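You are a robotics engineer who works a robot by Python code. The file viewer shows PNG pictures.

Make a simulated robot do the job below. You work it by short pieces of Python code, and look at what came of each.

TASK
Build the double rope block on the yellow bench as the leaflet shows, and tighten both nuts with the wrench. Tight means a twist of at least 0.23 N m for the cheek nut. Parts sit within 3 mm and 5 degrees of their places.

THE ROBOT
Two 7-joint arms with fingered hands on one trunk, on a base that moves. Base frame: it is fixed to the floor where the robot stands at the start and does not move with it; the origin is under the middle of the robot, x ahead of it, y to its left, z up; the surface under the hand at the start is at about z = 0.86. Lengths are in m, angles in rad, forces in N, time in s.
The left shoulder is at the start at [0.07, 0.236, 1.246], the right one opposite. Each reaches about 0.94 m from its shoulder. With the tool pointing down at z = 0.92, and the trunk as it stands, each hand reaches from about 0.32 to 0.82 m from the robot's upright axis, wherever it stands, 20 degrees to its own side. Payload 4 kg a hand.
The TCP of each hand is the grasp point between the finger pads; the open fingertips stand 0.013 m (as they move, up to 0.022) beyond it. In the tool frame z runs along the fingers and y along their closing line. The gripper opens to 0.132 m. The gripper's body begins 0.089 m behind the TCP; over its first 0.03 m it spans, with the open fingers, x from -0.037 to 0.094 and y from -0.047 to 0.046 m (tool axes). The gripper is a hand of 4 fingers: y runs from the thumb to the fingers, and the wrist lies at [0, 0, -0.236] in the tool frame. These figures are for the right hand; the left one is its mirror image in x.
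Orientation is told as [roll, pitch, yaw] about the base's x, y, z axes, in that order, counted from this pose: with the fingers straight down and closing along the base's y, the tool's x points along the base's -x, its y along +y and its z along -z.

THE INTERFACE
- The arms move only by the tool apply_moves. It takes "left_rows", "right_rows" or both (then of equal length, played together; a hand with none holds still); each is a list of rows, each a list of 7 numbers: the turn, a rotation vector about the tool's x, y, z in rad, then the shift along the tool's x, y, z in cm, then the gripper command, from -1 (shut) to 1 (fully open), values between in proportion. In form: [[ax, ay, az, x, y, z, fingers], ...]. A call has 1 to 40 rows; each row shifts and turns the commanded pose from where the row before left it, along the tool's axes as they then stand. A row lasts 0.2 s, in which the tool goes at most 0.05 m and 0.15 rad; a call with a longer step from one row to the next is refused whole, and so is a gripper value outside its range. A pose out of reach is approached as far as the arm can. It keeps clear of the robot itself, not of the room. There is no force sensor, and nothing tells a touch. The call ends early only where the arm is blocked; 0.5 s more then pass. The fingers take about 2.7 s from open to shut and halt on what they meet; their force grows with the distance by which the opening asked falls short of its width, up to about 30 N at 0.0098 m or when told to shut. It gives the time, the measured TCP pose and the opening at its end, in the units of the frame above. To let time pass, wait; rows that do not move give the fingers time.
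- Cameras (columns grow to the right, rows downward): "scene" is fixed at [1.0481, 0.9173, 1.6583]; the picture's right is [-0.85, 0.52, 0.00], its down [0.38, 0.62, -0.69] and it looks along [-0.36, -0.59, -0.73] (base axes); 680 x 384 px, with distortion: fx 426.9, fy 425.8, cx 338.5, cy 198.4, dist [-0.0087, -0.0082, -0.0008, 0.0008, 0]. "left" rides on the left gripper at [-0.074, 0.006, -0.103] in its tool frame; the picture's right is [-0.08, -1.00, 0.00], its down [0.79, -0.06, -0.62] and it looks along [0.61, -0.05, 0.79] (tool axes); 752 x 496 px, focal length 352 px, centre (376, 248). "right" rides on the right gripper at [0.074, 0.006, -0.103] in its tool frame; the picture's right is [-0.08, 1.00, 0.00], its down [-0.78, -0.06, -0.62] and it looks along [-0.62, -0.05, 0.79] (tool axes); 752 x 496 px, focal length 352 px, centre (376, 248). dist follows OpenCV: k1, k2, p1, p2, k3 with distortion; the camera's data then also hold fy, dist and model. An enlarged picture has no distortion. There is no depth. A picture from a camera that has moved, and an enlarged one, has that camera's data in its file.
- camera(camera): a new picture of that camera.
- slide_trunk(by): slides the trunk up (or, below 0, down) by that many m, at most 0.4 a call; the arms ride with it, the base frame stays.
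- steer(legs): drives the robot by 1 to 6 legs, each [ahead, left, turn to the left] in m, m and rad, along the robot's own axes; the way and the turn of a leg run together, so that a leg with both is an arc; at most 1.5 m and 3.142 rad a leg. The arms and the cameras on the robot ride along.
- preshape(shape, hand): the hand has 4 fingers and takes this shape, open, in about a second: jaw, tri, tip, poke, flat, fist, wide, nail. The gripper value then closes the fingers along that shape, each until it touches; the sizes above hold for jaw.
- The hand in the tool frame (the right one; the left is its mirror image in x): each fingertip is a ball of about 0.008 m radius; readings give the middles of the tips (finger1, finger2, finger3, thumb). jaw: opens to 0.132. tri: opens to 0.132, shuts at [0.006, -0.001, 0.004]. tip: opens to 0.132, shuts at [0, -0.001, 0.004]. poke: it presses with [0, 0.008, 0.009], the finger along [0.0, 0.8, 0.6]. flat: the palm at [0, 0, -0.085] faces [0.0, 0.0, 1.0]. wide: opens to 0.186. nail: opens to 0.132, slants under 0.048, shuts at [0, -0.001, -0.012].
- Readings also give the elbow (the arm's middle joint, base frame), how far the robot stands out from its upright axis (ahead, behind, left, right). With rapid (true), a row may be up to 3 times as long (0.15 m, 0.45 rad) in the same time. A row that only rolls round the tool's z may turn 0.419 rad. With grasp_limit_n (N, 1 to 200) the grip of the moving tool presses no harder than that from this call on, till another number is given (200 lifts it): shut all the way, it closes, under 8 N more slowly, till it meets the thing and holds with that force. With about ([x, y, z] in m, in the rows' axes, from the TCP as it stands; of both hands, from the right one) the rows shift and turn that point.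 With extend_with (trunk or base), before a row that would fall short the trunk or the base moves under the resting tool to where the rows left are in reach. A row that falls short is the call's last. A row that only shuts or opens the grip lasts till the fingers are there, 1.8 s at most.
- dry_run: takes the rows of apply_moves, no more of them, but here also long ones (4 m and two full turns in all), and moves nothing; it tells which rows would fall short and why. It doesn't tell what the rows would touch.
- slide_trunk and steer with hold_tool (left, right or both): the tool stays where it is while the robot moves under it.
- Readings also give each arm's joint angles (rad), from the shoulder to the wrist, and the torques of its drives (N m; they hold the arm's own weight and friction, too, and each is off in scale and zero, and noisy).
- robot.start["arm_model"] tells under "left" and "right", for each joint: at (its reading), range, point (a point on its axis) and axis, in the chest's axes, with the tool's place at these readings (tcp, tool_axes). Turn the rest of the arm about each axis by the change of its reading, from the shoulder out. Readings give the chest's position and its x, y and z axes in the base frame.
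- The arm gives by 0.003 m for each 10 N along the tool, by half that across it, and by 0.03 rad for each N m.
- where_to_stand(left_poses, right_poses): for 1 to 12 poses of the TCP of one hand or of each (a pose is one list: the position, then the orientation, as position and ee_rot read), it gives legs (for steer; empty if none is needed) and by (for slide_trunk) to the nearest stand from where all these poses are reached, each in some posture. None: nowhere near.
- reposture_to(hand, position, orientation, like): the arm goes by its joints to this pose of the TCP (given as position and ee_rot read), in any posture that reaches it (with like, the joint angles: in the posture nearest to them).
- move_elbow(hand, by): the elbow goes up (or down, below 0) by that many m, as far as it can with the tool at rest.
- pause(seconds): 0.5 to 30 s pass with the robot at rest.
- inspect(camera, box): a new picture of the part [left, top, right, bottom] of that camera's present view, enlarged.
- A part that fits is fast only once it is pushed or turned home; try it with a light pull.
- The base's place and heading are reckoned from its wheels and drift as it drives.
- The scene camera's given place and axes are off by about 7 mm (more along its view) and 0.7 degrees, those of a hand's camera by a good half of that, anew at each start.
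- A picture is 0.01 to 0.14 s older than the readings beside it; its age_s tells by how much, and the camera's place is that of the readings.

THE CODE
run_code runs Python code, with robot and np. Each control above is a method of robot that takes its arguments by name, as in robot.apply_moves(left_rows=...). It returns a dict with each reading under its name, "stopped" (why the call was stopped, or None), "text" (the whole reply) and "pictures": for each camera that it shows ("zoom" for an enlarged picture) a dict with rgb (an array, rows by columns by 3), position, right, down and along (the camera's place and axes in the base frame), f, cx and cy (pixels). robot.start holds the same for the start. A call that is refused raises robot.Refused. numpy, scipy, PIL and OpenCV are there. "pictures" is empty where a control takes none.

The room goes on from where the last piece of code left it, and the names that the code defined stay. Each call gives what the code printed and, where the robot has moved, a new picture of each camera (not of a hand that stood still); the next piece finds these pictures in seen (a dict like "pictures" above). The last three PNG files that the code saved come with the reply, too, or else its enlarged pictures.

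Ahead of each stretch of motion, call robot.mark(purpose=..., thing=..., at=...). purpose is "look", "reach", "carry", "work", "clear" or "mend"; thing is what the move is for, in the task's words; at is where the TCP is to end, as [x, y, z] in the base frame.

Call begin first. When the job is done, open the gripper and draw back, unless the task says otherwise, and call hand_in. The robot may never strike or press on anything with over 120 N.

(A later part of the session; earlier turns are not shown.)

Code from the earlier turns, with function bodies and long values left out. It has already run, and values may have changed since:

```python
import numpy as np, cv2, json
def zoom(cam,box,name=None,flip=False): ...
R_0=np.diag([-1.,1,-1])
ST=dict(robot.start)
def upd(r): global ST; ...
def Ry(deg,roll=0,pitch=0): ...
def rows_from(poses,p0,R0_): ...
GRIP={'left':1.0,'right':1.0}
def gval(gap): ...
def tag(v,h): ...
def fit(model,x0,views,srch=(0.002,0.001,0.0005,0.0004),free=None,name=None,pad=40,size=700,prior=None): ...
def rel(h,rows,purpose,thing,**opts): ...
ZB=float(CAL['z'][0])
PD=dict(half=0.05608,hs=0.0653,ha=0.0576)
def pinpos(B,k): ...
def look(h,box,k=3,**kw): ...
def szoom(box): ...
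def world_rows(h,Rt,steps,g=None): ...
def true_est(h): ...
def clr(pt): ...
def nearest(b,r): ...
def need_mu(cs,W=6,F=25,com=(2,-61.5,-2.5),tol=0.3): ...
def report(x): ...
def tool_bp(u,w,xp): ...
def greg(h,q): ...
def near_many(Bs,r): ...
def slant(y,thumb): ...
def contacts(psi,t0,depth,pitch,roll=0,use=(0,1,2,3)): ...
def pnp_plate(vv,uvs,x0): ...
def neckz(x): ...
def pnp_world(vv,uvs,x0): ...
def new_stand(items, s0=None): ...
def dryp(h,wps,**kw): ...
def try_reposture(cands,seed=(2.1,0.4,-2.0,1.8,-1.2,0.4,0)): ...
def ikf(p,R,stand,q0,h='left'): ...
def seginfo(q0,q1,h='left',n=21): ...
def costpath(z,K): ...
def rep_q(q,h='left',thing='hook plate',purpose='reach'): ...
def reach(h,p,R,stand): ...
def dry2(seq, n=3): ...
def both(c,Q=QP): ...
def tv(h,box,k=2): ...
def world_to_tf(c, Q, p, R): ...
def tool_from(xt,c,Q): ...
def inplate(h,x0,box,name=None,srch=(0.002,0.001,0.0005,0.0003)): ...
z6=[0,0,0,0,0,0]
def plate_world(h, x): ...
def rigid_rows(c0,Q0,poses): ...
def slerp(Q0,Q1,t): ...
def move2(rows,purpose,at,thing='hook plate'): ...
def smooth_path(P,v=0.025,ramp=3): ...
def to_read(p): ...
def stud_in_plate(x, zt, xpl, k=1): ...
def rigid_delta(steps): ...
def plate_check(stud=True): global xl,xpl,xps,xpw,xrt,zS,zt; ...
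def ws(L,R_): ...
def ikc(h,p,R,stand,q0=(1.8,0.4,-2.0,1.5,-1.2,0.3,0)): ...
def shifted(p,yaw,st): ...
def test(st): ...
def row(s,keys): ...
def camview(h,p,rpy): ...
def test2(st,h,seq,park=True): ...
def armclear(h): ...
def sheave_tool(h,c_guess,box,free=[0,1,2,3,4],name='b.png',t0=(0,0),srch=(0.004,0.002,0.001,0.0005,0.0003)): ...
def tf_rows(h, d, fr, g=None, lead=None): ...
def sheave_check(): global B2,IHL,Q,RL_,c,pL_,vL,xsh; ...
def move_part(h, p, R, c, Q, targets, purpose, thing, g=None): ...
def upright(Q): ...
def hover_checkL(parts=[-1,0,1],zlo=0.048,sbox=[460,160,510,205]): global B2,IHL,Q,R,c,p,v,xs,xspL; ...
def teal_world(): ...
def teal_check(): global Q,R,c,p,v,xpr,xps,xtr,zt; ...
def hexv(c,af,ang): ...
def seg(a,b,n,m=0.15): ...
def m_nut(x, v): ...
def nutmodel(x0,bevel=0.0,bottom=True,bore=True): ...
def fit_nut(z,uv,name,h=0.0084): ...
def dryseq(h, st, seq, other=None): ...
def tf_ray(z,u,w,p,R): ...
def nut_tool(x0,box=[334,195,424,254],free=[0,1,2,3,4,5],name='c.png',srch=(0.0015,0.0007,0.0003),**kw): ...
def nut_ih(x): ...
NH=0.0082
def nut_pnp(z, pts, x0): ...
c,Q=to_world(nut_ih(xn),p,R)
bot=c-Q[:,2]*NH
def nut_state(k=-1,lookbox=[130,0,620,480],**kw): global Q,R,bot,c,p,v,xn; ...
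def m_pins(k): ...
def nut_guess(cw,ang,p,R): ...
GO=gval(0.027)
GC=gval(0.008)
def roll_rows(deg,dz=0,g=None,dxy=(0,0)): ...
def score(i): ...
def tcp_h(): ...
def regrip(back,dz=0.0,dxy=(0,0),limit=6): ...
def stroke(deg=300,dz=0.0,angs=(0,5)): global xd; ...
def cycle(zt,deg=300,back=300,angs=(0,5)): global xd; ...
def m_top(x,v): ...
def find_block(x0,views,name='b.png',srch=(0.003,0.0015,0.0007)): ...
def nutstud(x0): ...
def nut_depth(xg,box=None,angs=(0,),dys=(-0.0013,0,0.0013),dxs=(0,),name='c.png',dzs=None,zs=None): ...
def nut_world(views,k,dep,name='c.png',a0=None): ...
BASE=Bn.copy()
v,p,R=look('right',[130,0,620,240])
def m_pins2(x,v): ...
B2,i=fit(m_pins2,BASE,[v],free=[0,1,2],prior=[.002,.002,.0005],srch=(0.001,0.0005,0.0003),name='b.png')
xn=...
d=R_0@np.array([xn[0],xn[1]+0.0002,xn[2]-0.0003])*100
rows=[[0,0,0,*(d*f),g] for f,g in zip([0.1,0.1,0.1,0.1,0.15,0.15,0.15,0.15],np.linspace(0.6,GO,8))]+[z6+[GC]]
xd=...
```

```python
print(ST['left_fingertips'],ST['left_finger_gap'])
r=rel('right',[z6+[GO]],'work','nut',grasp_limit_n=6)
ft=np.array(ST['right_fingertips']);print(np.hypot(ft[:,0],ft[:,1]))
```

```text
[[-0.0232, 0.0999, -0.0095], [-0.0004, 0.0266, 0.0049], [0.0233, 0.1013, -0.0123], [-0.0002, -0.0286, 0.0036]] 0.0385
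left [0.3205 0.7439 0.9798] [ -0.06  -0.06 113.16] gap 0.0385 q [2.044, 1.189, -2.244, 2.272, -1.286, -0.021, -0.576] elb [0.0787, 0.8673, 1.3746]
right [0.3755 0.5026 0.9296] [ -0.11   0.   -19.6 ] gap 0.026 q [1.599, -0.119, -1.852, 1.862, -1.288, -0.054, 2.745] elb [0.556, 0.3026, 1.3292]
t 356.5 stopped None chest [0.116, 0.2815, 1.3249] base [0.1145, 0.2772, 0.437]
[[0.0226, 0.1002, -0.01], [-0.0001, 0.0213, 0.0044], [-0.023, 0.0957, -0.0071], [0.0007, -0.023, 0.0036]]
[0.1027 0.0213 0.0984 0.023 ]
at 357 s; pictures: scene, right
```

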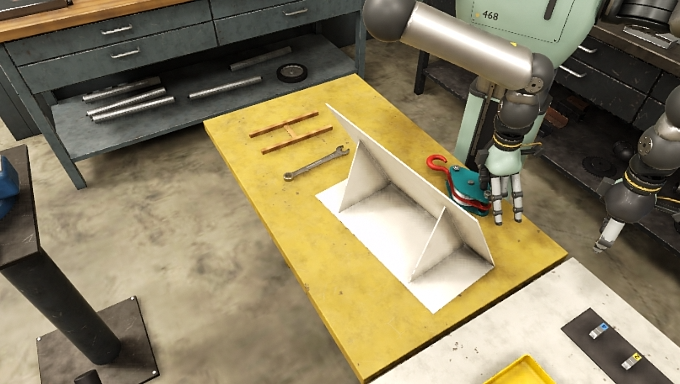

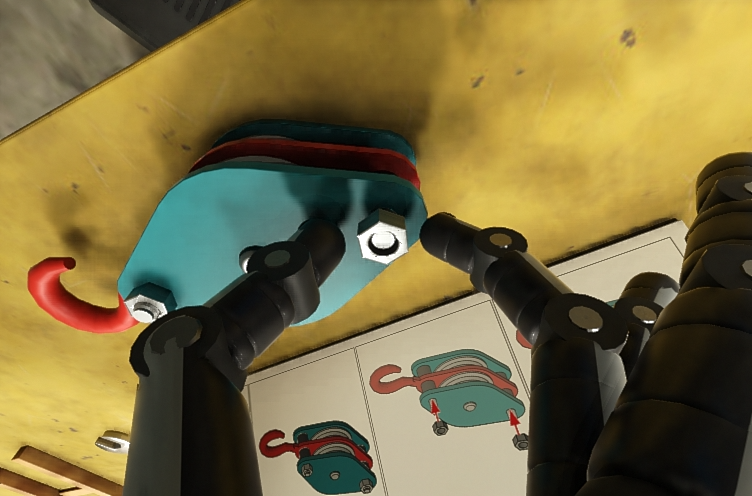

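```python
ZR=0.9296-0.0675   # reading of the TCP minus its height over the bench
def hnow(): return ST['right_position'][2]-0.0006-ZB
def regrip2(back,h_ret,h_pin,dxy=(0,0),limit=6,opened=False):
    h0=hnow();up=max(h_ret-h0,0);dn=h0+up-h_pin
    rr=roll_rows(-back,0,GO)
    first=[0,0,0,*[float(u) for u in R_0@np.array([dxy[0],dxy[1],up])*100],GO]
    rr[0][3:6]=first[3:6]
    rr[-1][5]+=dn*100*0.7;rr[-2][5]+=dn*100*0.3
    return rel('right',([] if opened else [z6+[GO]])+rr+[z6+[GC]],'work','nut',grasp_limit_n=limit)
print(hnow())
r=regrip2(304.3,0.0685,0.0683,opened=True)
xd=nut_depth([0,0,0,xd[3],np.radians(30)/10],name='a.png');print(hnow())
```

```text
0.06752293716849944
left [0.3204 0.744  0.9799] [ -0.06  -0.06 113.16] gap 0.0385 q [2.047, 1.189, -2.241, 2.274, -1.29, -0.016, -0.574] elb [0.0771, 0.8649, 1.3746]
right [0.3756 0.5032 0.9299] [ -0.17   0.23 -75.69] gap 0.0138 q [1.934, -0.255, -2.126, 1.922, -0.85, 0.124, -2.409] elb [0.5114, 0.3307, 1.424]
t 361.0 stopped None chest [0.1169, 0.2823, 1.3219] base [0.1145, 0.2772, 0.437]
[[0.0231, 0.0943, -0.0053], [0.0001, 0.0136, 0.0052], [-0.0232, 0.0904, -0.0019], [0.0002, -0.0159, 0.0027]]
axis [-0.3  -0.26] top z 0.07 nut top over stud top 2.59 ang 30.2 n=69/80 med=0.022mm in=1.00 -> gap to cheek 6.69 world ang 14.5
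0.06782293716849941
at 361 s; pictures: scene, right, a.png
```

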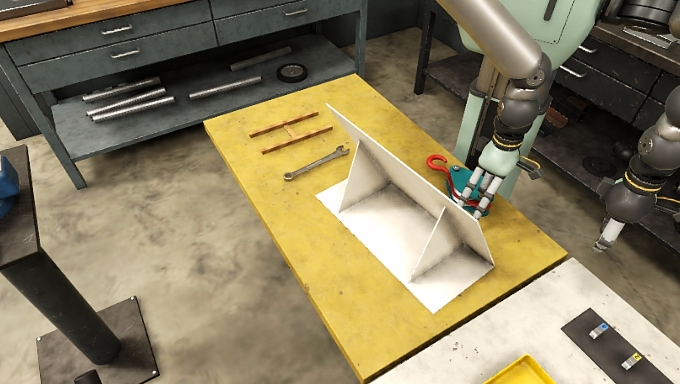

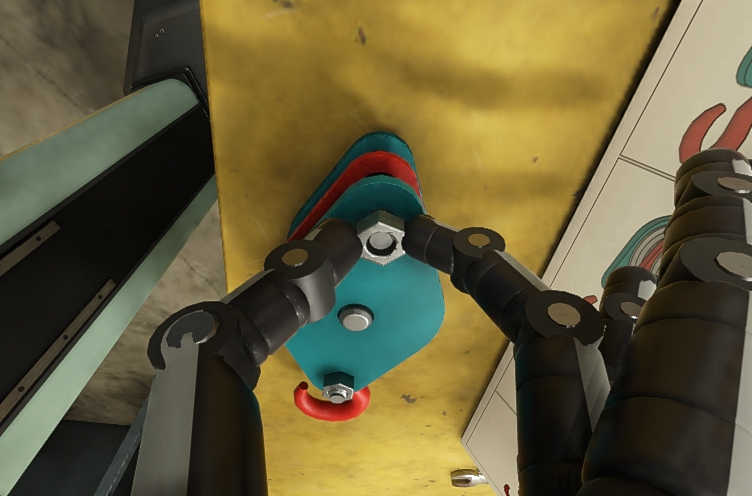

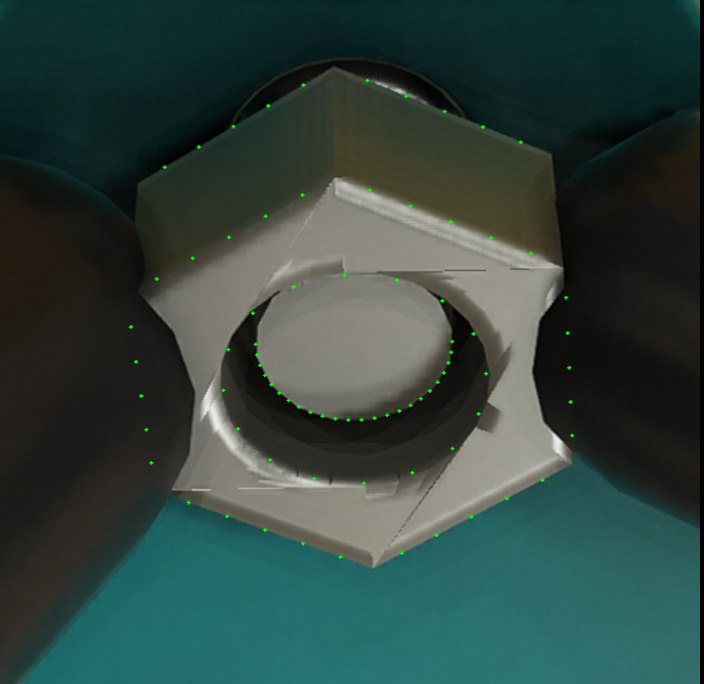

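```python
def stroke2(deg=300,dz=0.0002,angs=(0,5),name='c.png'):
    global xd
    r=rel('right',roll_rows(deg,dz),'work','nut')
    adv=deg/360*0.0015;xd=nut_depth([xd[0],xd[1],0,xd[3]-adv,np.radians(31)/10],angs=angs,name=name);print('h',round(hnow()*1000,1));return r
def reg2(h_pin,back=300,h_ret=0.0687):
    global xd
    dxy=xd[:2]*0.9 if np.abs(xd[:2]).max()>0.0006 else (0,0)
    r=regrip2(back+np.degrees(xd[4]*10)-30-0.5,h_ret,h_pin,dxy)
    xd=nut_depth([0,0,0,xd[3],np.radians(30)/10],name='a.png');print('h',round(hnow()*1000,1))
    return not(r['stopped'] or abs(np.degrees(xd[4]*10)-30)>8 or np.abs(xd[:2]).max()>0.002)
d0=xd[3]
r=stroke2()
if not r['stopped'] and abs(np.degrees(xd[4]*10)-30)<12 and d0-xd[3]>0.0007:
    if reg2(0.0680): r=stroke2()
```

```text
left [0.3205 0.7439 0.9797] [  0.06  -0.06 113.16] gap 0.0385 q [2.063, 1.187, -2.251, 2.276, -1.29, -0.01, -0.572] elb [0.0771, 0.8649, 1.3746]
right [0.3755 0.5031 0.9304] [  0.     0.11 -15.53] gap 0.0138 q [1.625, -0.12, -1.859, 1.873, -1.271, -0.038, 2.688] elb [0.5553, 0.302, 1.3293]
t 364.2 stopped None chest [0.118, 0.2808, 1.3193] base [0.1145, 0.2772, 0.437]
[[0.0233, 0.0766, 0.0044], [0.0001, 0.0136, 0.0052], [-0.0226, 0.0789, 0.0038], [0.0002, -0.0159, 0.0027]]
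axis [-0.57  0.17] top z -1.73 nut top over stud top 1.3 ang 34.9 n=71/80 med=0.026mm in=1.00 -> gap to cheek 5.4 world ang 19.4
h 68.3
left [0.3206 0.744  0.9798] [ -0.06  -0.06 113.16] gap 0.0385 q [2.059, 1.187, -2.253, 2.276, -1.286, -0.014, -0.572] elb [0.0772, 0.8639, 1.3777]
right [0.3759 0.5028 0.9302] [ -0.11   0.11 -71.16] gap 0.0133 q [1.902, -0.236, -2.096, 1.918, -0.901, 0.112, -2.501] elb [0.5201, 0.3219, 1.4155]
t 370.1 stopped None chest [0.1179, 0.2819, 1.3217] base [0.1145, 0.2772, 0.437]
[[0.0224, 0.0914, -0.0034], [0.0001, 0.0136, 0.0052], [-0.0232, 0.0898, -0.0022], [0.0002, -0.0178, 0.003]]
axis [-0.81 -0.36] top z -1.49 nut top over stud top 1.33 ang 29.9 n=68/80 med=0.022mm in=1.00 -> gap to cheek 5.43 world ang 18.8
h 68.1
left [0.3206 0.7438 0.9796] [ -0.06  -0.06 113.16] gap 0.0385 q [2.042, 1.183, -2.255, 2.269, -1.274, -0.028, -0.578] elb [0.0789, 0.8668, 1.3789]
right [0.3757 0.5032 0.9315] [  0.06   0.   -11.34] gap 0.0142 q [1.637, -0.131, -1.89, 1.868, -1.236, -0.037, 2.615] elb [0.5558, 0.3033, 1.3401]
t 373.3 stopped None chest [0.1175, 0.2822, 1.326] base [0.1145, 0.2773, 0.437]
[[0.0233, 0.0892, 0.0003], [0.0002, 0.0134, 0.0051], [-0.0226, 0.0862, -0.0001], [0.0004, -0.0157, 0.0022]]
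axis [-0.95 -0.62] top z -4.05 nut top over stud top 0.07 ang 35.7 n=70/80 med=0.031mm in=0.99 -> gap to cheek 4.17 world ang 24.4
h 69.4
at 373 s; pictures: scene, right, a.png, c.png
```

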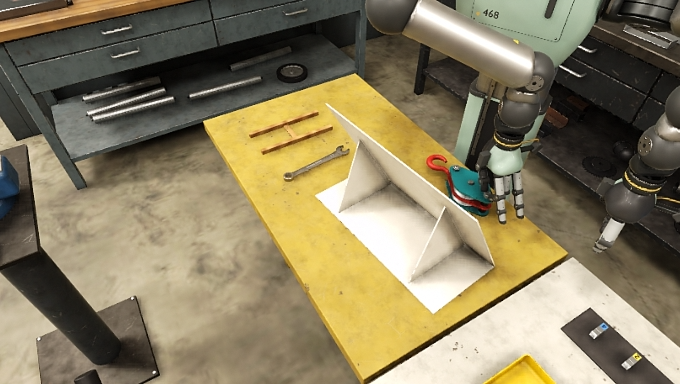

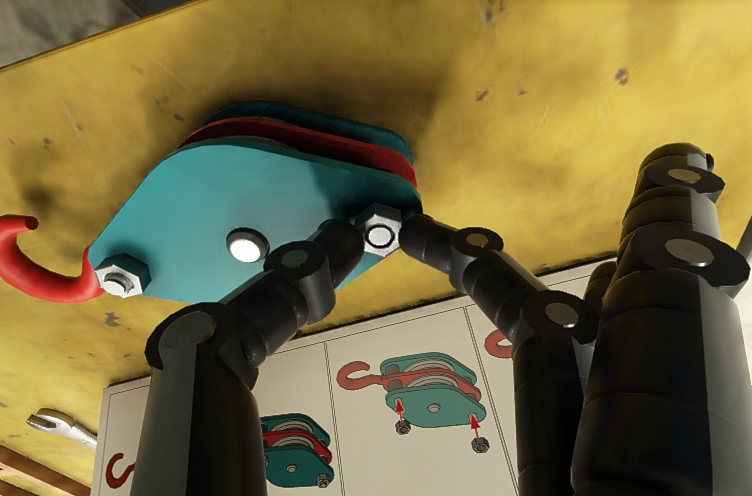

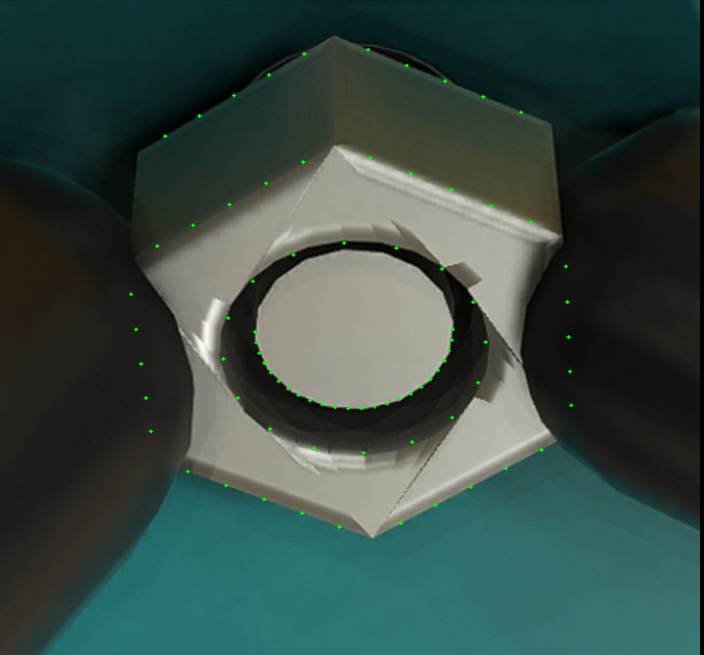

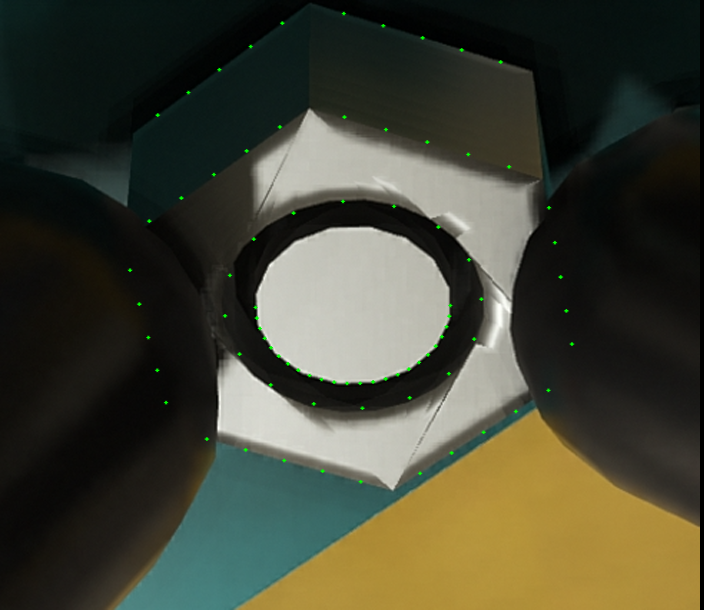

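```python
BD=[320,196,441,276]
d0=xd[3]
if reg2(0.0672): r=stroke2(300,0.0007)
```

```text
left [0.3206 0.744  0.9798] [ -0.06  -0.06 113.16] gap 0.0385 q [2.054, 1.187, -2.25, 2.274, -1.286, -0.016, -0.574] elb [0.0783, 0.8661, 1.3759]
right [0.3743 0.5024 0.9274] [ -0.23   0.   -66.  ] gap 0.0144 q [1.932, -0.26, -2.128, 1.92, -0.848, 0.122, -2.571] elb [0.5146, 0.3297, 1.4204]
t 378.8 stopped None chest [0.1179, 0.2834, 1.3215] base [0.1145, 0.2772, 0.437]
[[0.0233, 0.0939, -0.0053], [0.0007, 0.0148, 0.0047], [-0.0228, 0.0956, -0.0056], [0.0008, -0.0158, 0.0031]]
axis [-0.93  0.67] top z 0.26 nut top over stud top 0.28 ang 30.3 n=70/80 med=0.024mm in=1.00 -> gap to cheek 4.38 world ang 24.3
h 65.3
left [0.3205 0.7439 0.9798] [ -0.06  -0.06 113.16] gap 0.0385 q [2.044, 1.189, -2.241, 2.274, -1.29, -0.019, -0.576] elb [0.0802, 0.8652, 1.3719]
right [0.3736 0.5016 0.9277] [-0.06 -0.06 -5.96] gap 0.011 q [1.62, -0.127, -1.874, 1.869, -1.26, -0.045, 2.52] elb [0.5554, 0.3052, 1.328]
t 382.5 stopped None chest [0.1171, 0.2819, 1.323] base [0.1145, 0.2772, 0.437]
[[0.0229, 0.0888, -0.0009], [-0.0003, 0.0127, 0.0038], [-0.0238, 0.0848, 0.0012], [0.0003, -0.0121, 0.0026]]
axis [0.58 0.5 ] top z -1.85 nut top over stud top -1.53 ang 30.0 n=34/80 med=0.055mm in=1.00 -> gap to cheek 2.57 world ang 24.0
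h 65.6
at 383 s; pictures: scene, right, a.png, c.png
```

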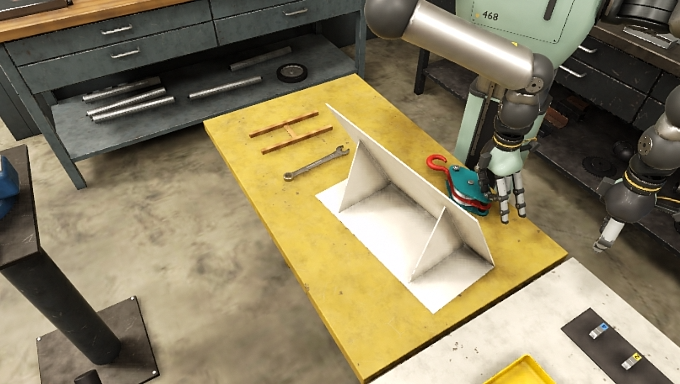

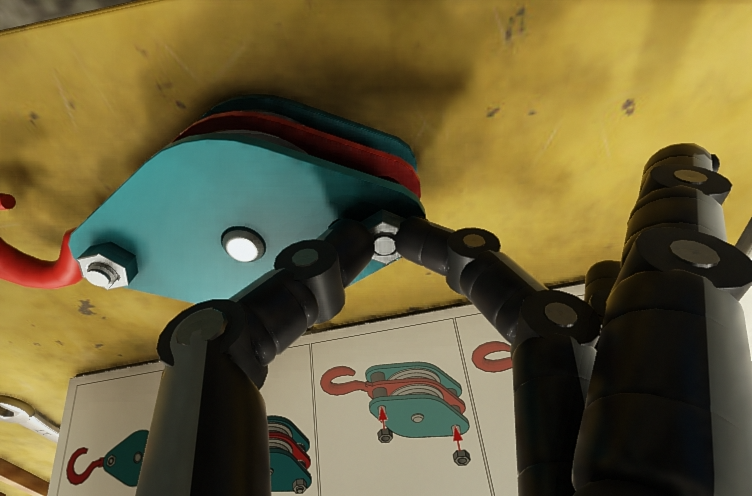

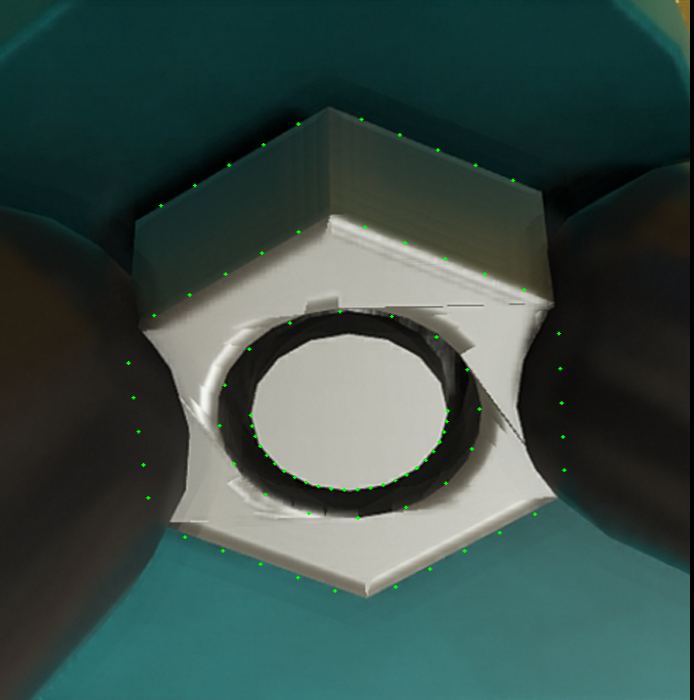

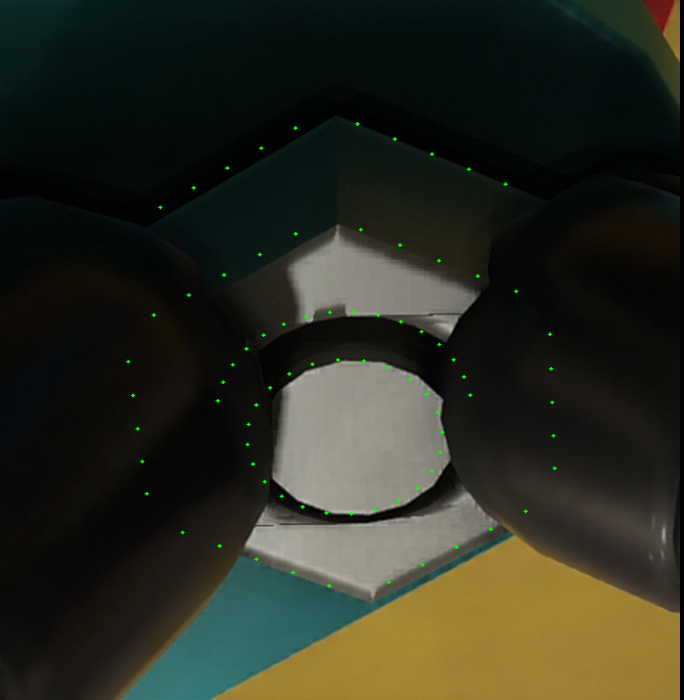

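```python
z=zoom('right',[290,170,480,300]);from PIL import Image
Image.fromarray(z['rgb']).save('a.png')
z2=robot.inspect(camera='scene',box=[440,165,520,225])['pictures']['zoom'];Image.fromarray(z2['rgb']).save('b.png')
z3=robot.camera(camera='left')['pictures']['left'];Image.fromarray(z3['rgb']).save('c.png')
print(ST['right_joint torques'])
```

```text
[14.51, -0.77, 8.02, 5.18, 0.09, -0.09, -0.22]
at 383 s; pictures: a.png, b.png, c.png
```

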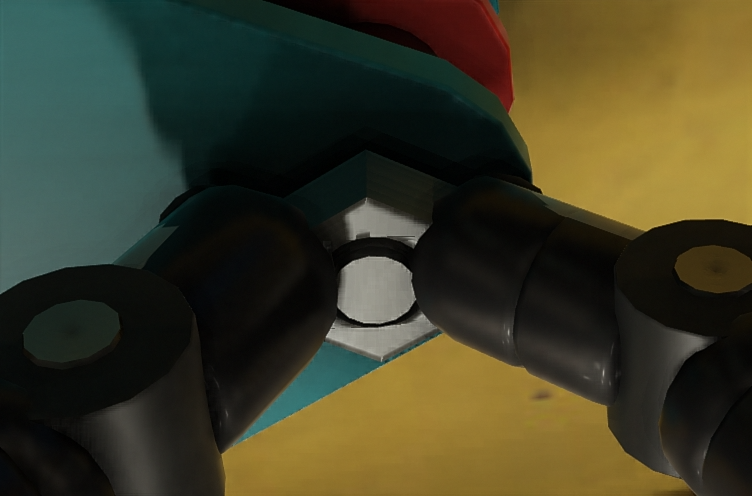

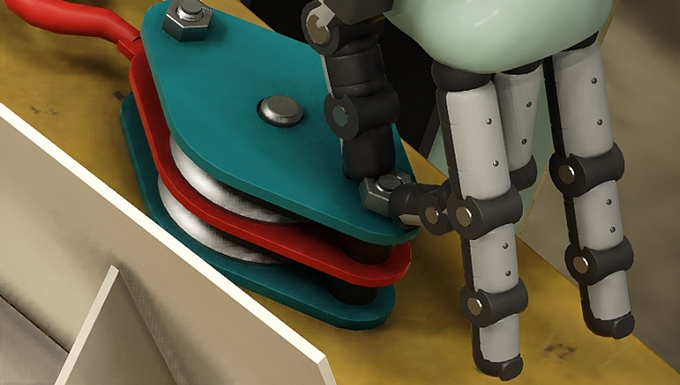

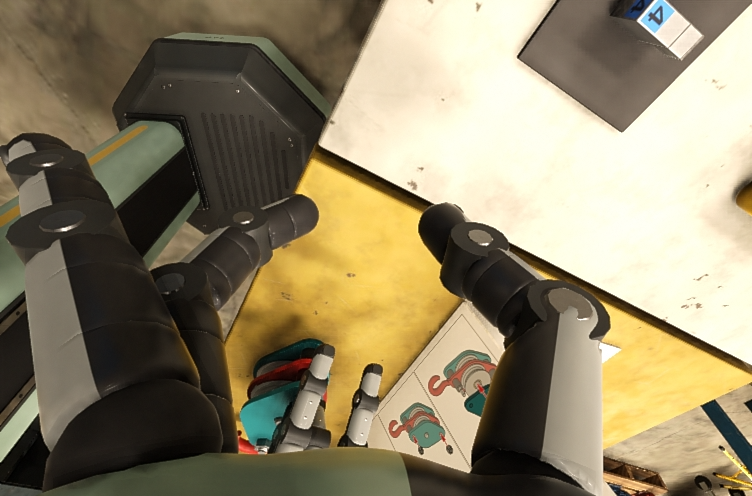

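```python
def ret(back,h_ret=0.0688,dxy=(0,0)):
    up=max(h_ret-hnow(),0)
    first=[0,0,0,*[float(u) for u in R_0@np.array([dxy[0],dxy[1],up])*100],GO]
    rows=[first,z6+[GO]] if up>0.0005 else [z6+[GO]]
    return rel('right',rows+roll_rows(-back,0,GO),'work','nut',grasp_limit_n=6)
r=ret(299.5)
xd=nut_depth([0,0,0,-0.0012,np.radians(30)/10],name='a.png',angs=(0,8),dxs=(-0.001,0,0.001));print(hnow())
```

```text
left [0.3204 0.7439 0.9798] [ -0.06  -0.06 113.16] gap 0.0385 q [2.042, 1.189, -2.241, 2.272, -1.288, -0.021, -0.576] elb [0.079, 0.8661, 1.3784]
right [0.3751 0.5034 0.9292] [ -0.17   0.06 -66.58] gap 0.0277 q [1.895, -0.241, -2.1, 1.915, -0.901, 0.105, -2.581] elb [0.5212, 0.3288, 1.4158]
t 386.5 stopped None chest [0.1173, 0.2826, 1.3246] base [0.1145, 0.2772, 0.437]
[[0.0228, 0.1008, -0.0097], [0.0003, 0.0206, 0.0055], [-0.0222, 0.1017, -0.0117], [0.0, -0.0233, 0.0026]]
axis [-0.16  0.56] top z -3.01 nut top over stud top -1.19 ang 30.8 n=80/80 med=0.034mm in=1.00 -> gap to cheek 2.91 world ang 24.2
0.06712293716849949
at 387 s; pictures: scene, right, a.png
```

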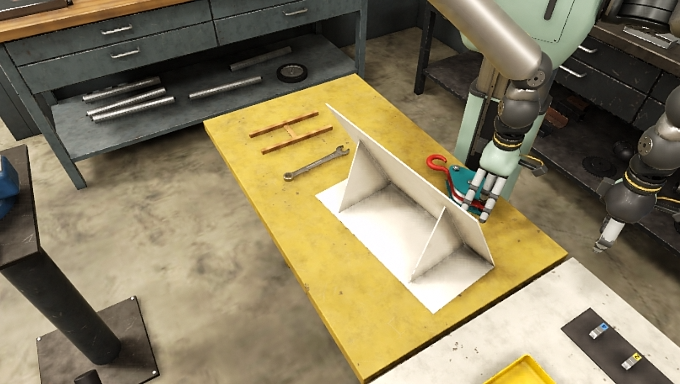

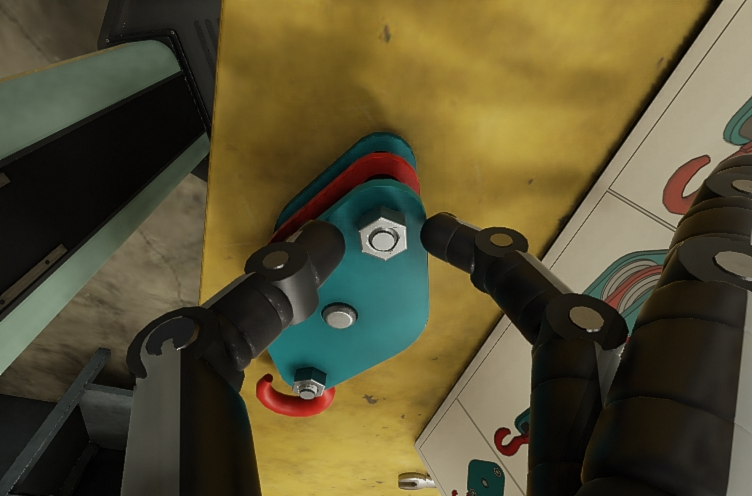

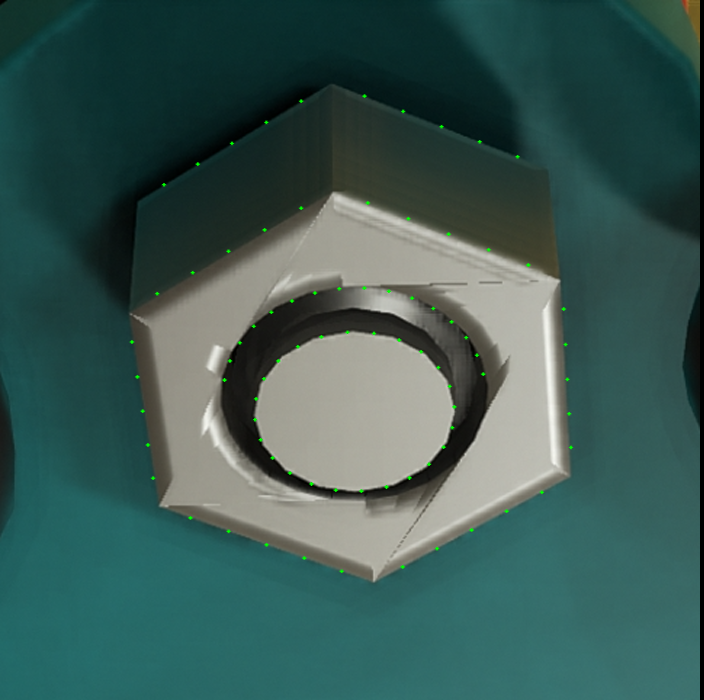

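```python
r=rel('right',[[0,0,0,*[float(u) for u in R_0@np.array([-0.0001,0.0004,-0.0009])*100],GO],z6+[GC]]+roll_rows(300,0.0003,GC),'work','nut',grasp_limit_n=6)
xd=nut_depth([0,0,0,-0.0024,np.radians(31)/10],angs=(0,6));print(hnow())
```

```text
left [0.3203 0.744  0.9797] [ -0.06  -0.06 113.16] gap 0.0385 q [2.028, 1.19, -2.236, 2.269, -1.285, -0.028, -0.579] elb [0.0797, 0.8675, 1.3775]
right [0.3756 0.5029 0.9317] [ 0.4   0.06 -6.82] gap 0.0099 q [1.634, -0.126, -1.885, 1.873, -1.239, -0.04, 2.534] elb [0.5559, 0.3041, 1.3369]
t 391.0 stopped None chest [0.1166, 0.2821, 1.3268] base [0.1145, 0.2772, 0.437]
[[0.0228, 0.0837, 0.0018], [-0.0003, 0.0104, 0.0042], [-0.0228, 0.0838, -0.0007], [0.0002, -0.0102, 0.0019]]
axis [-1.16 -1.02] top z -6.06 nut top over stud top -1.73 ang 42.8 n=41/80 med=0.038mm in=1.00 -> gap to cheek 2.37 world ang 36.0
0.06962293716849943
at 391 s; pictures: scene, right, c.png
```

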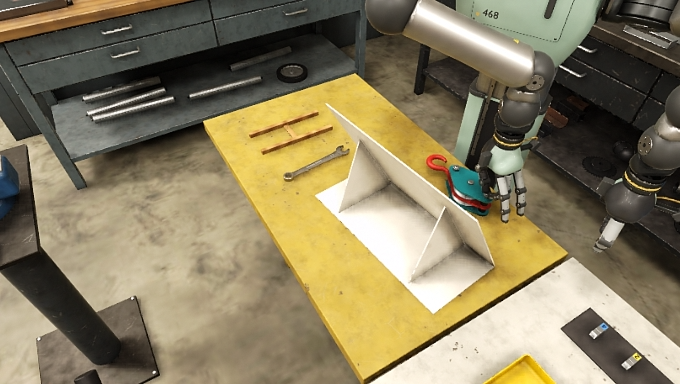

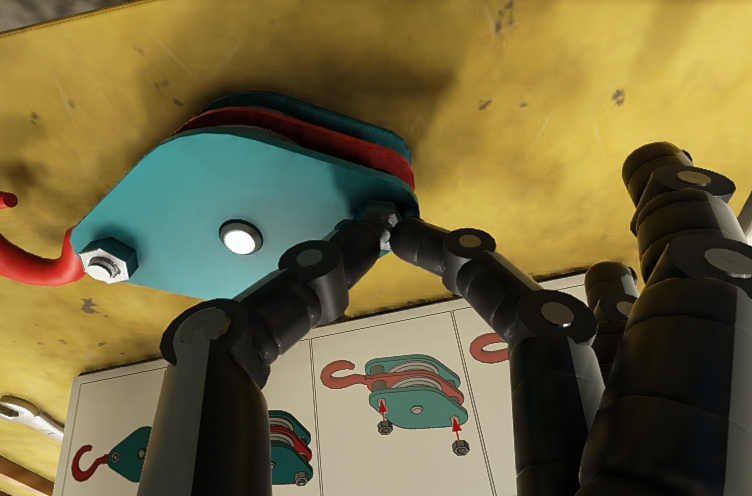

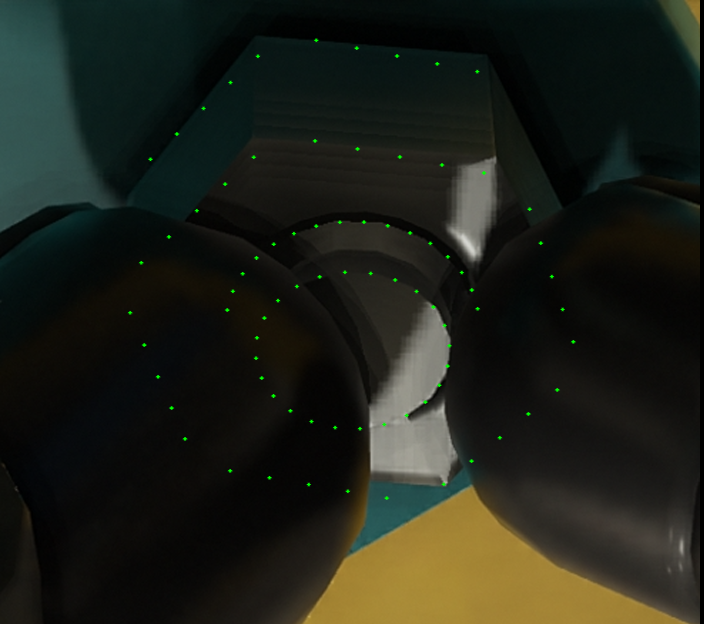

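```python
r=ret(270,0.0688)
xd=nut_depth([0,0,0,-0.002,np.radians(30)/10],name='a.png',angs=(-10,0,10),dxs=(-0.001,0,0.001));print(hnow())
```

```text
left [0.3205 0.7439 0.98  ] [ -0.06  -0.06 113.16] gap 0.0385 q [2.051, 1.19, -2.238, 2.276, -1.295, -0.012, -0.574] elb [0.0758, 0.8656, 1.3751]
right [0.3728 0.5031 0.929 ] [  0.     0.06 -96.2 ] gap 0.0258 q [1.911, -0.244, -2.103, 1.92, -0.888, 0.113, -2.056] elb [0.5167, 0.327, 1.4176]
t 394.8 stopped None chest [0.1179, 0.2831, 1.3211] base [0.1145, 0.2772, 0.437]
[[0.023, 0.1023, -0.0126], [0.0007, 0.022, 0.0046], [-0.0233, 0.0969, -0.008], [0.0008, -0.0236, 0.0047]]
axis [-0.15  0.75] top z -4.02 nut top over stud top -2.4 ang 19.2 n=76/80 med=0.030mm in=1.00 -> gap to cheek 1.7 world ang 43.0
0.06692293716849951
at 395 s; pictures: scene, right, a.png
```

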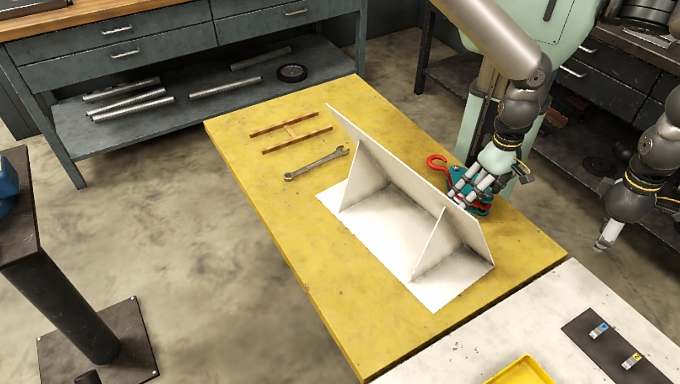

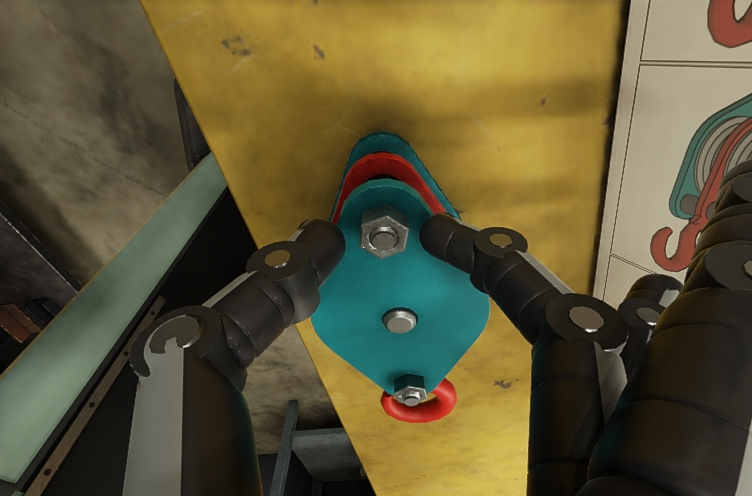

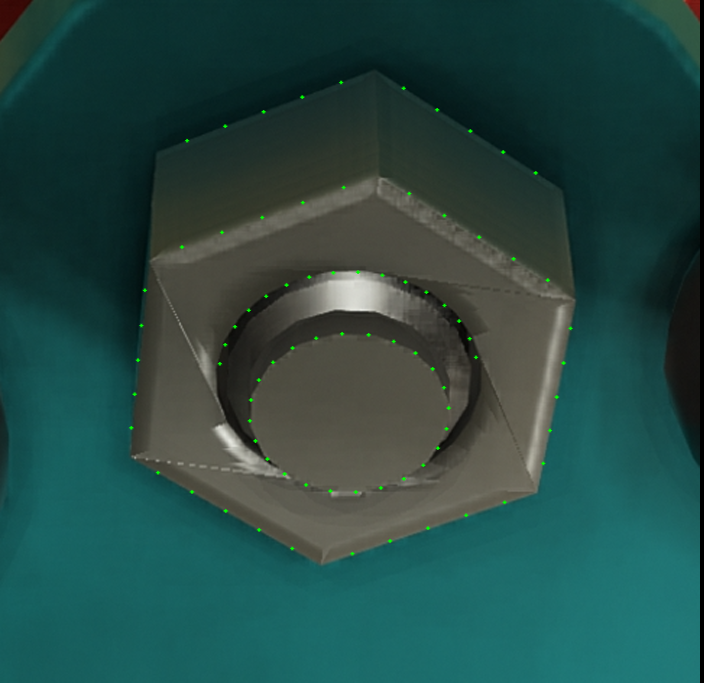

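```python
r=rel('right',[[0,0,float(np.radians(10.8)),*[float(u) for u in R_0@np.array([-0.0001,0.0006,-0.0012])*100],GO],z6+[GC]]+roll_rows(270,0.0005,GC),'work','nut',grasp_limit_n=4)
xd=nut_depth([0,0,0,-0.0035,np.radians(31)/10],angs=(0,10,20));print(hnow())
```

```text
left [0.3206 0.7438 0.9799] [ -0.06  -0.06 113.16] gap 0.0385 q [2.037, 1.19, -2.238, 2.271, -1.288, -0.023, -0.578] elb [0.0792, 0.8677, 1.3752]
right [0.3762 0.5029 0.9298] [  0.06   0.   -17.59] gap 0.0119 q [1.618, -0.124, -1.873, 1.866, -1.262, -0.047, 2.716] elb [0.5554, 0.3024, 1.3328]
t 399.0 stopped None chest [0.1175, 0.2806, 1.3246] base [0.1145, 0.2772, 0.437]
[[0.0235, 0.0872, -0.0001], [0.0005, 0.0112, 0.0043], [-0.0232, 0.0904, -0.0021], [0.0, -0.013, 0.003]]
axis [0.24 0.31] top z -7.3 nut top over stud top -4.88 ang 57.4 n=30/85 med=0.039mm in=1.00 -> gap to cheek -0.78 world ang 39.8
0.06772293716849942
at 399 s; pictures: scene, right, c.png
```

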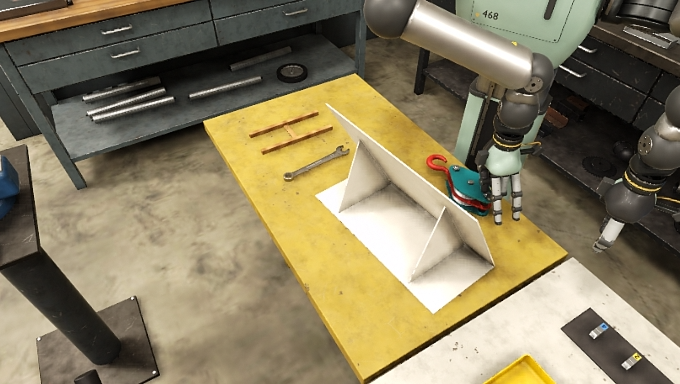

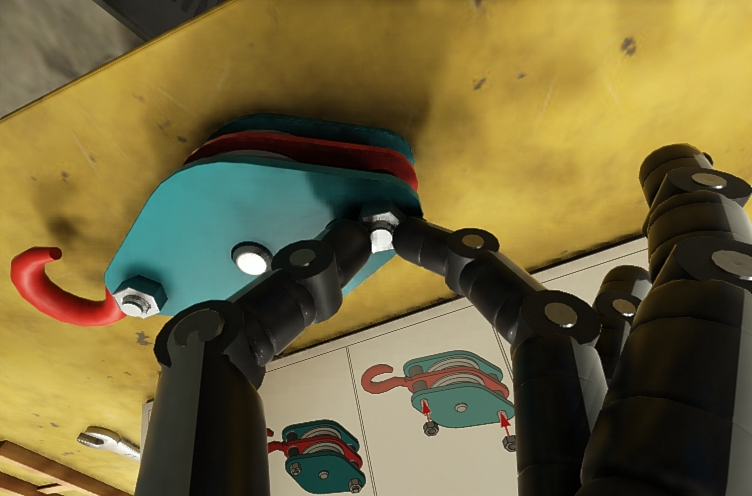

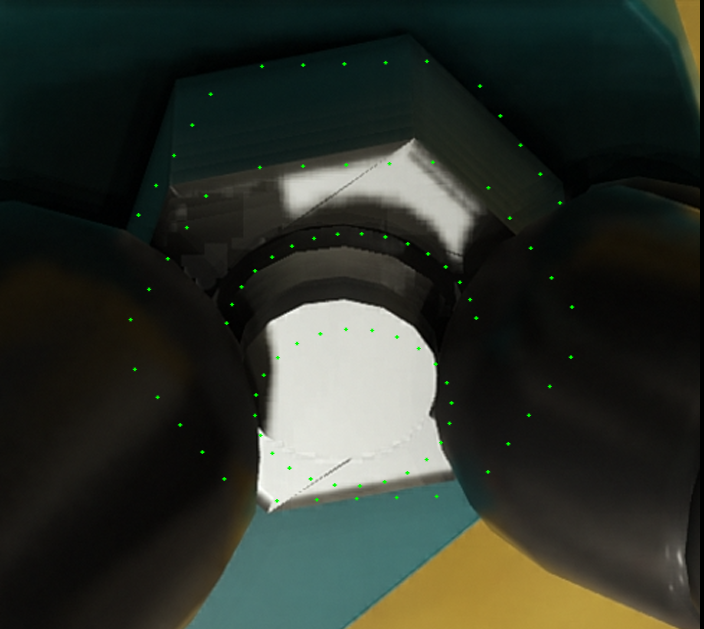

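```python
r=ret(162,0.0688)
xd=nut_depth([0,0,0,-0.0033,np.radians(30)/10],name='a.png',angs=(-10,0,10),dxs=(-0.001,0,0.001));print(hnow())
```

```text
left [0.3207 0.7439 0.98  ] [ -0.06  -0.06 113.16] gap 0.0385 q [2.053, 1.189, -2.248, 2.274, -1.288, -0.016, -0.574] elb [0.0797, 0.87, 1.3763]
right [0.3754 0.5044 0.93  ] [ -0.29  -0.11 144.79] gap 0.0277 q [1.883, -0.23, -2.086, 1.915, -0.922, 0.094, 0.005] elb [0.5231, 0.3253, 1.4073]
t 401.4 stopped None chest [0.1169, 0.2827, 1.3225] base [0.1145, 0.2772, 0.437]
[[0.0225, 0.1008, -0.0112], [0.0005, 0.0199, 0.0052], [-0.022, 0.1012, -0.0093], [0.0001, -0.0235, 0.0045]]
axis [0.86 0.88] top z -6.05 nut top over stud top -3.43 ang 26.9 n=75/80 med=0.042mm in=0.99 -> gap to cheek 0.67 world ang 51.7
0.06792293716849951
at 401 s; pictures: scene, right, a.png
```

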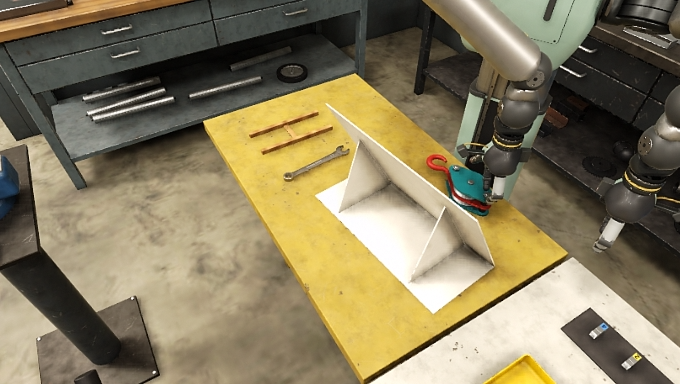

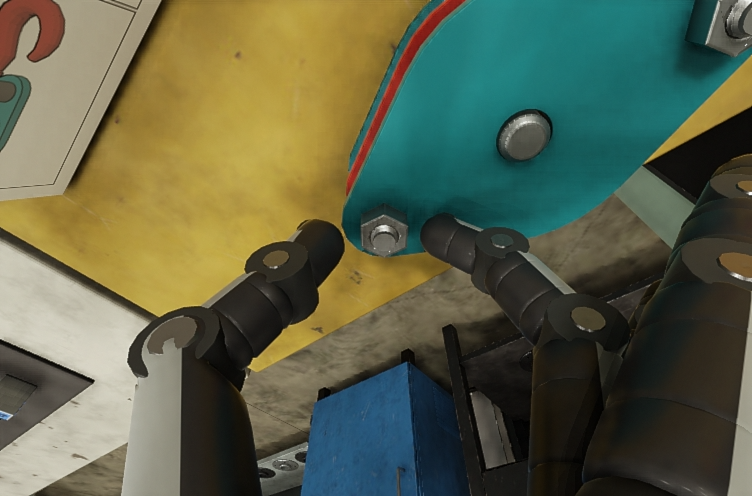

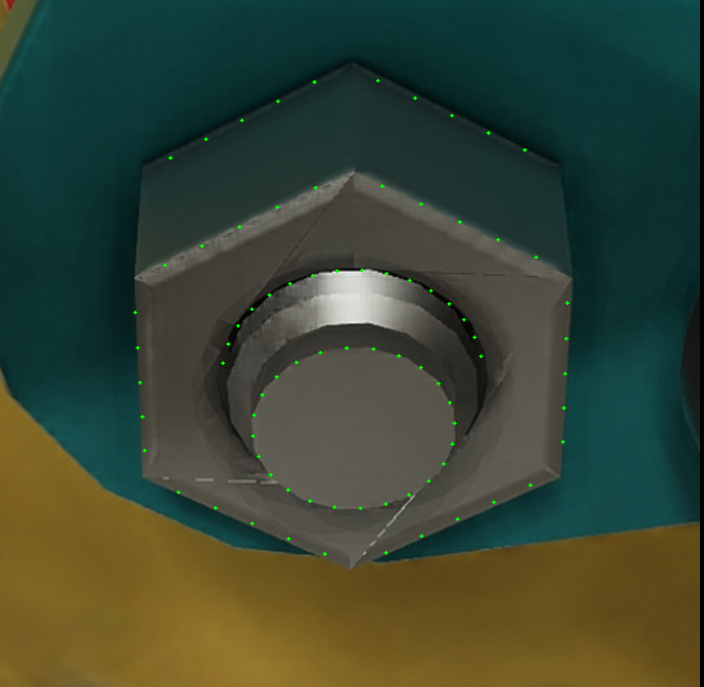

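```python
GC2=2*0.0115/0.132-1
r=rel('right',[[0,0,float(np.radians(3)),*[float(u) for u in R_0@np.array([0.0007,0.0007,-0.0024])*100],GO],z6+[GC2]]+roll_rows(100,0.0003,GC2),'work','nut',grasp_limit_n=5)
xd=nut_depth([0,0,0,-0.0038,np.radians(31)/10],angs=(0,10,20,30));print(hnow())
```

```text
left [0.3206 0.7444 0.9795] [ -0.06  -0.06 113.16] gap 0.0385 q [2.046, 1.187, -2.251, 2.274, -1.281, -0.024, -0.576] elb [0.0805, 0.8657, 1.3758]
right [0.376  0.505  0.9275] [ 0.11 -0.23 41.42] gap 0.0126 q [1.658, -0.141, -1.918, 1.871, -1.201, -0.03, 1.703] elb [0.5535, 0.3048, 1.3483]
t 404.5 stopped None chest [0.1183, 0.2833, 1.3247] base [0.1145, 0.2772, 0.437]
[[0.0227, 0.0978, -0.0081], [0.0002, 0.0126, 0.0051], [-0.0229, 0.0992, -0.0092], [-0.0003, -0.0149, 0.0032]]
axis [0.79 1.95] top z -4.56 nut top over stud top -4.44 ang 39.7 n=15/80 med=0.010mm in=1.00 -> gap to cheek -0.34 world ang 21.1
0.06542293716849945
at 404 s; pictures: scene, right, c.png
```

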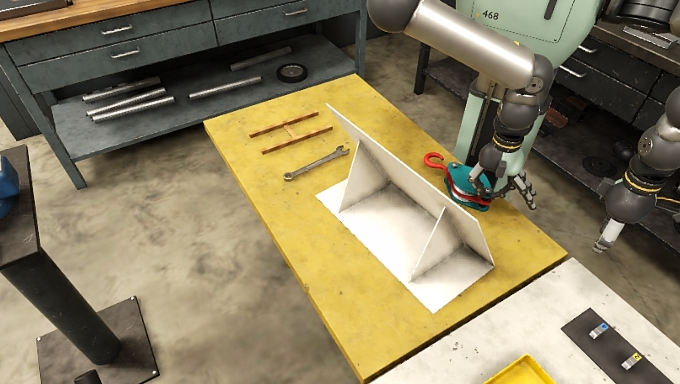

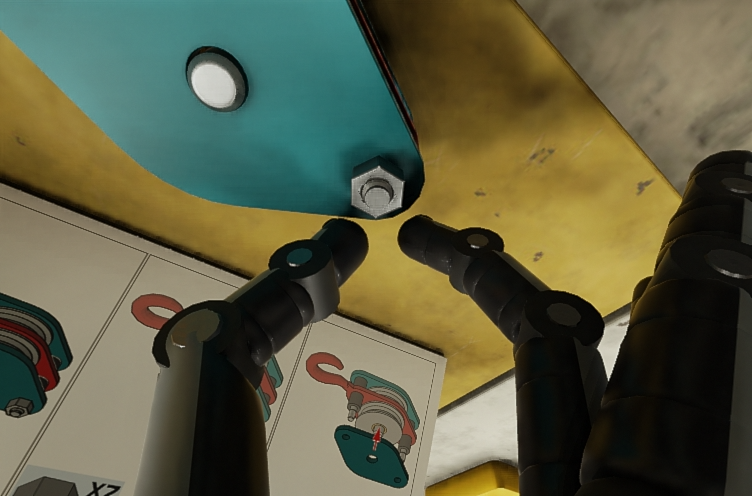

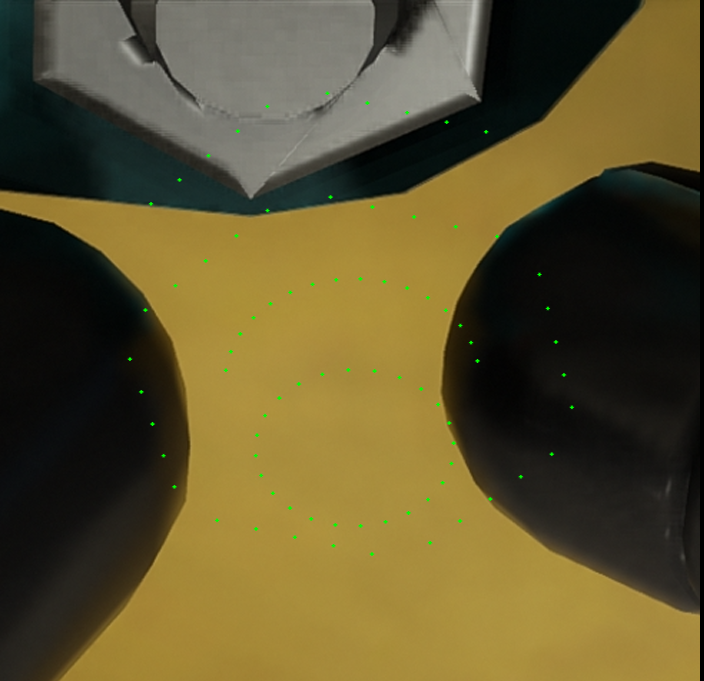

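```python
xd=nut_depth([-0.018,-0.002,0,-0.0036,np.radians(28)/10],name='a.png',angs=(-10,0,10),dxs=(-0.002,0,0.002),box=[317,148,438,228])
p,R=true_est('right');print(p)
print(R_0)
```

```text
axis [-18.98  -0.08] top z -3.62 nut top over stud top -3.49 ang 22.1 n=74/80 med=0.023mm in=1.00 -> gap to cheek 0.61 world ang 3.6
[0.3793 0.5036 0.9275]
[[-1.  0.  0.]
 [ 0.  1.  0.]
 [ 0.  0. -1.]]
at 404 s; pictures: a.png
```

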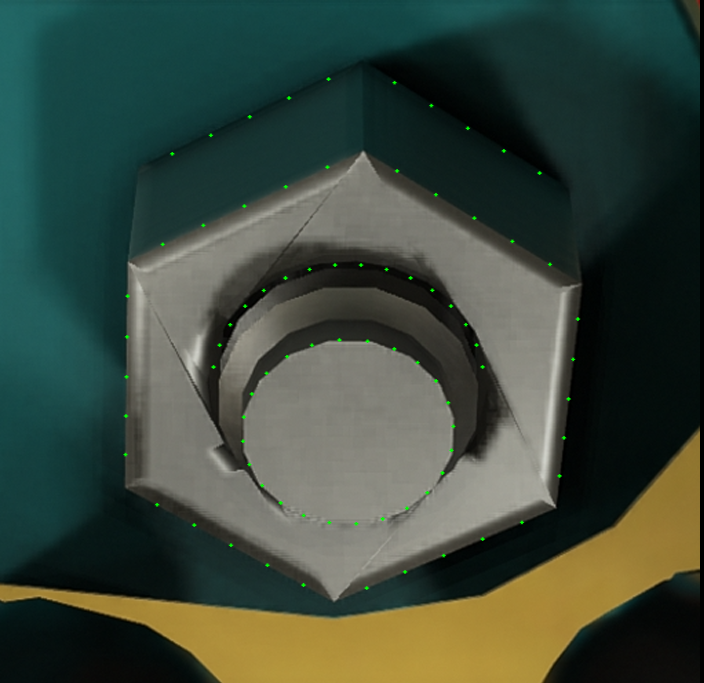

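```python
print(BASE,pinpos(BASE,1),pinpos(BASE,-1))
```

```text
[ 0.3762  0.4467 -0.0039  0.    ] [0.3784 0.5028] [0.3741 0.3907]
at 404 s; pictures: none, as the robot has not moved
```

```python
vR,pR,RR=look('right',[0,0,752,330]);vS=szoom([410,135,510,225])
best=[]
for th in (-12,-8,-4,0,4,8):
    a=np.radians(th);s1=np.array([0.365,0.491]);c=s1-0.05608*np.array([-np.sin(a),np.cos(a)])
    x,i=fit(m_top,np.array([*c,a/10,0]),[vR,vS],free=[0,1,2],srch=(0.003,0.0015,0.0007));best.append((score(i),x))
B1=find_block(max(best,key=lambda a:a[0])[1],[vR,vS]);print(pinpos(B1,1),pinpos(B1,-1))
```

```text
located n=165 med=0.15mm d= [ 1.52  0.8  -0.01 -0.36 -0.2   1.89] sd [0.26 0.2  0.2  0.92 1.04 0.81]
tcp [0.3801 0.504  0.9264] [ 0.12 -0.28 41.49]
block [367.7 434.8] 2.2 n=206/304 med=0.166mm in=0.58
[0.3655 0.4908] [0.3698 0.3788]
at 404 s; pictures: b.png
```

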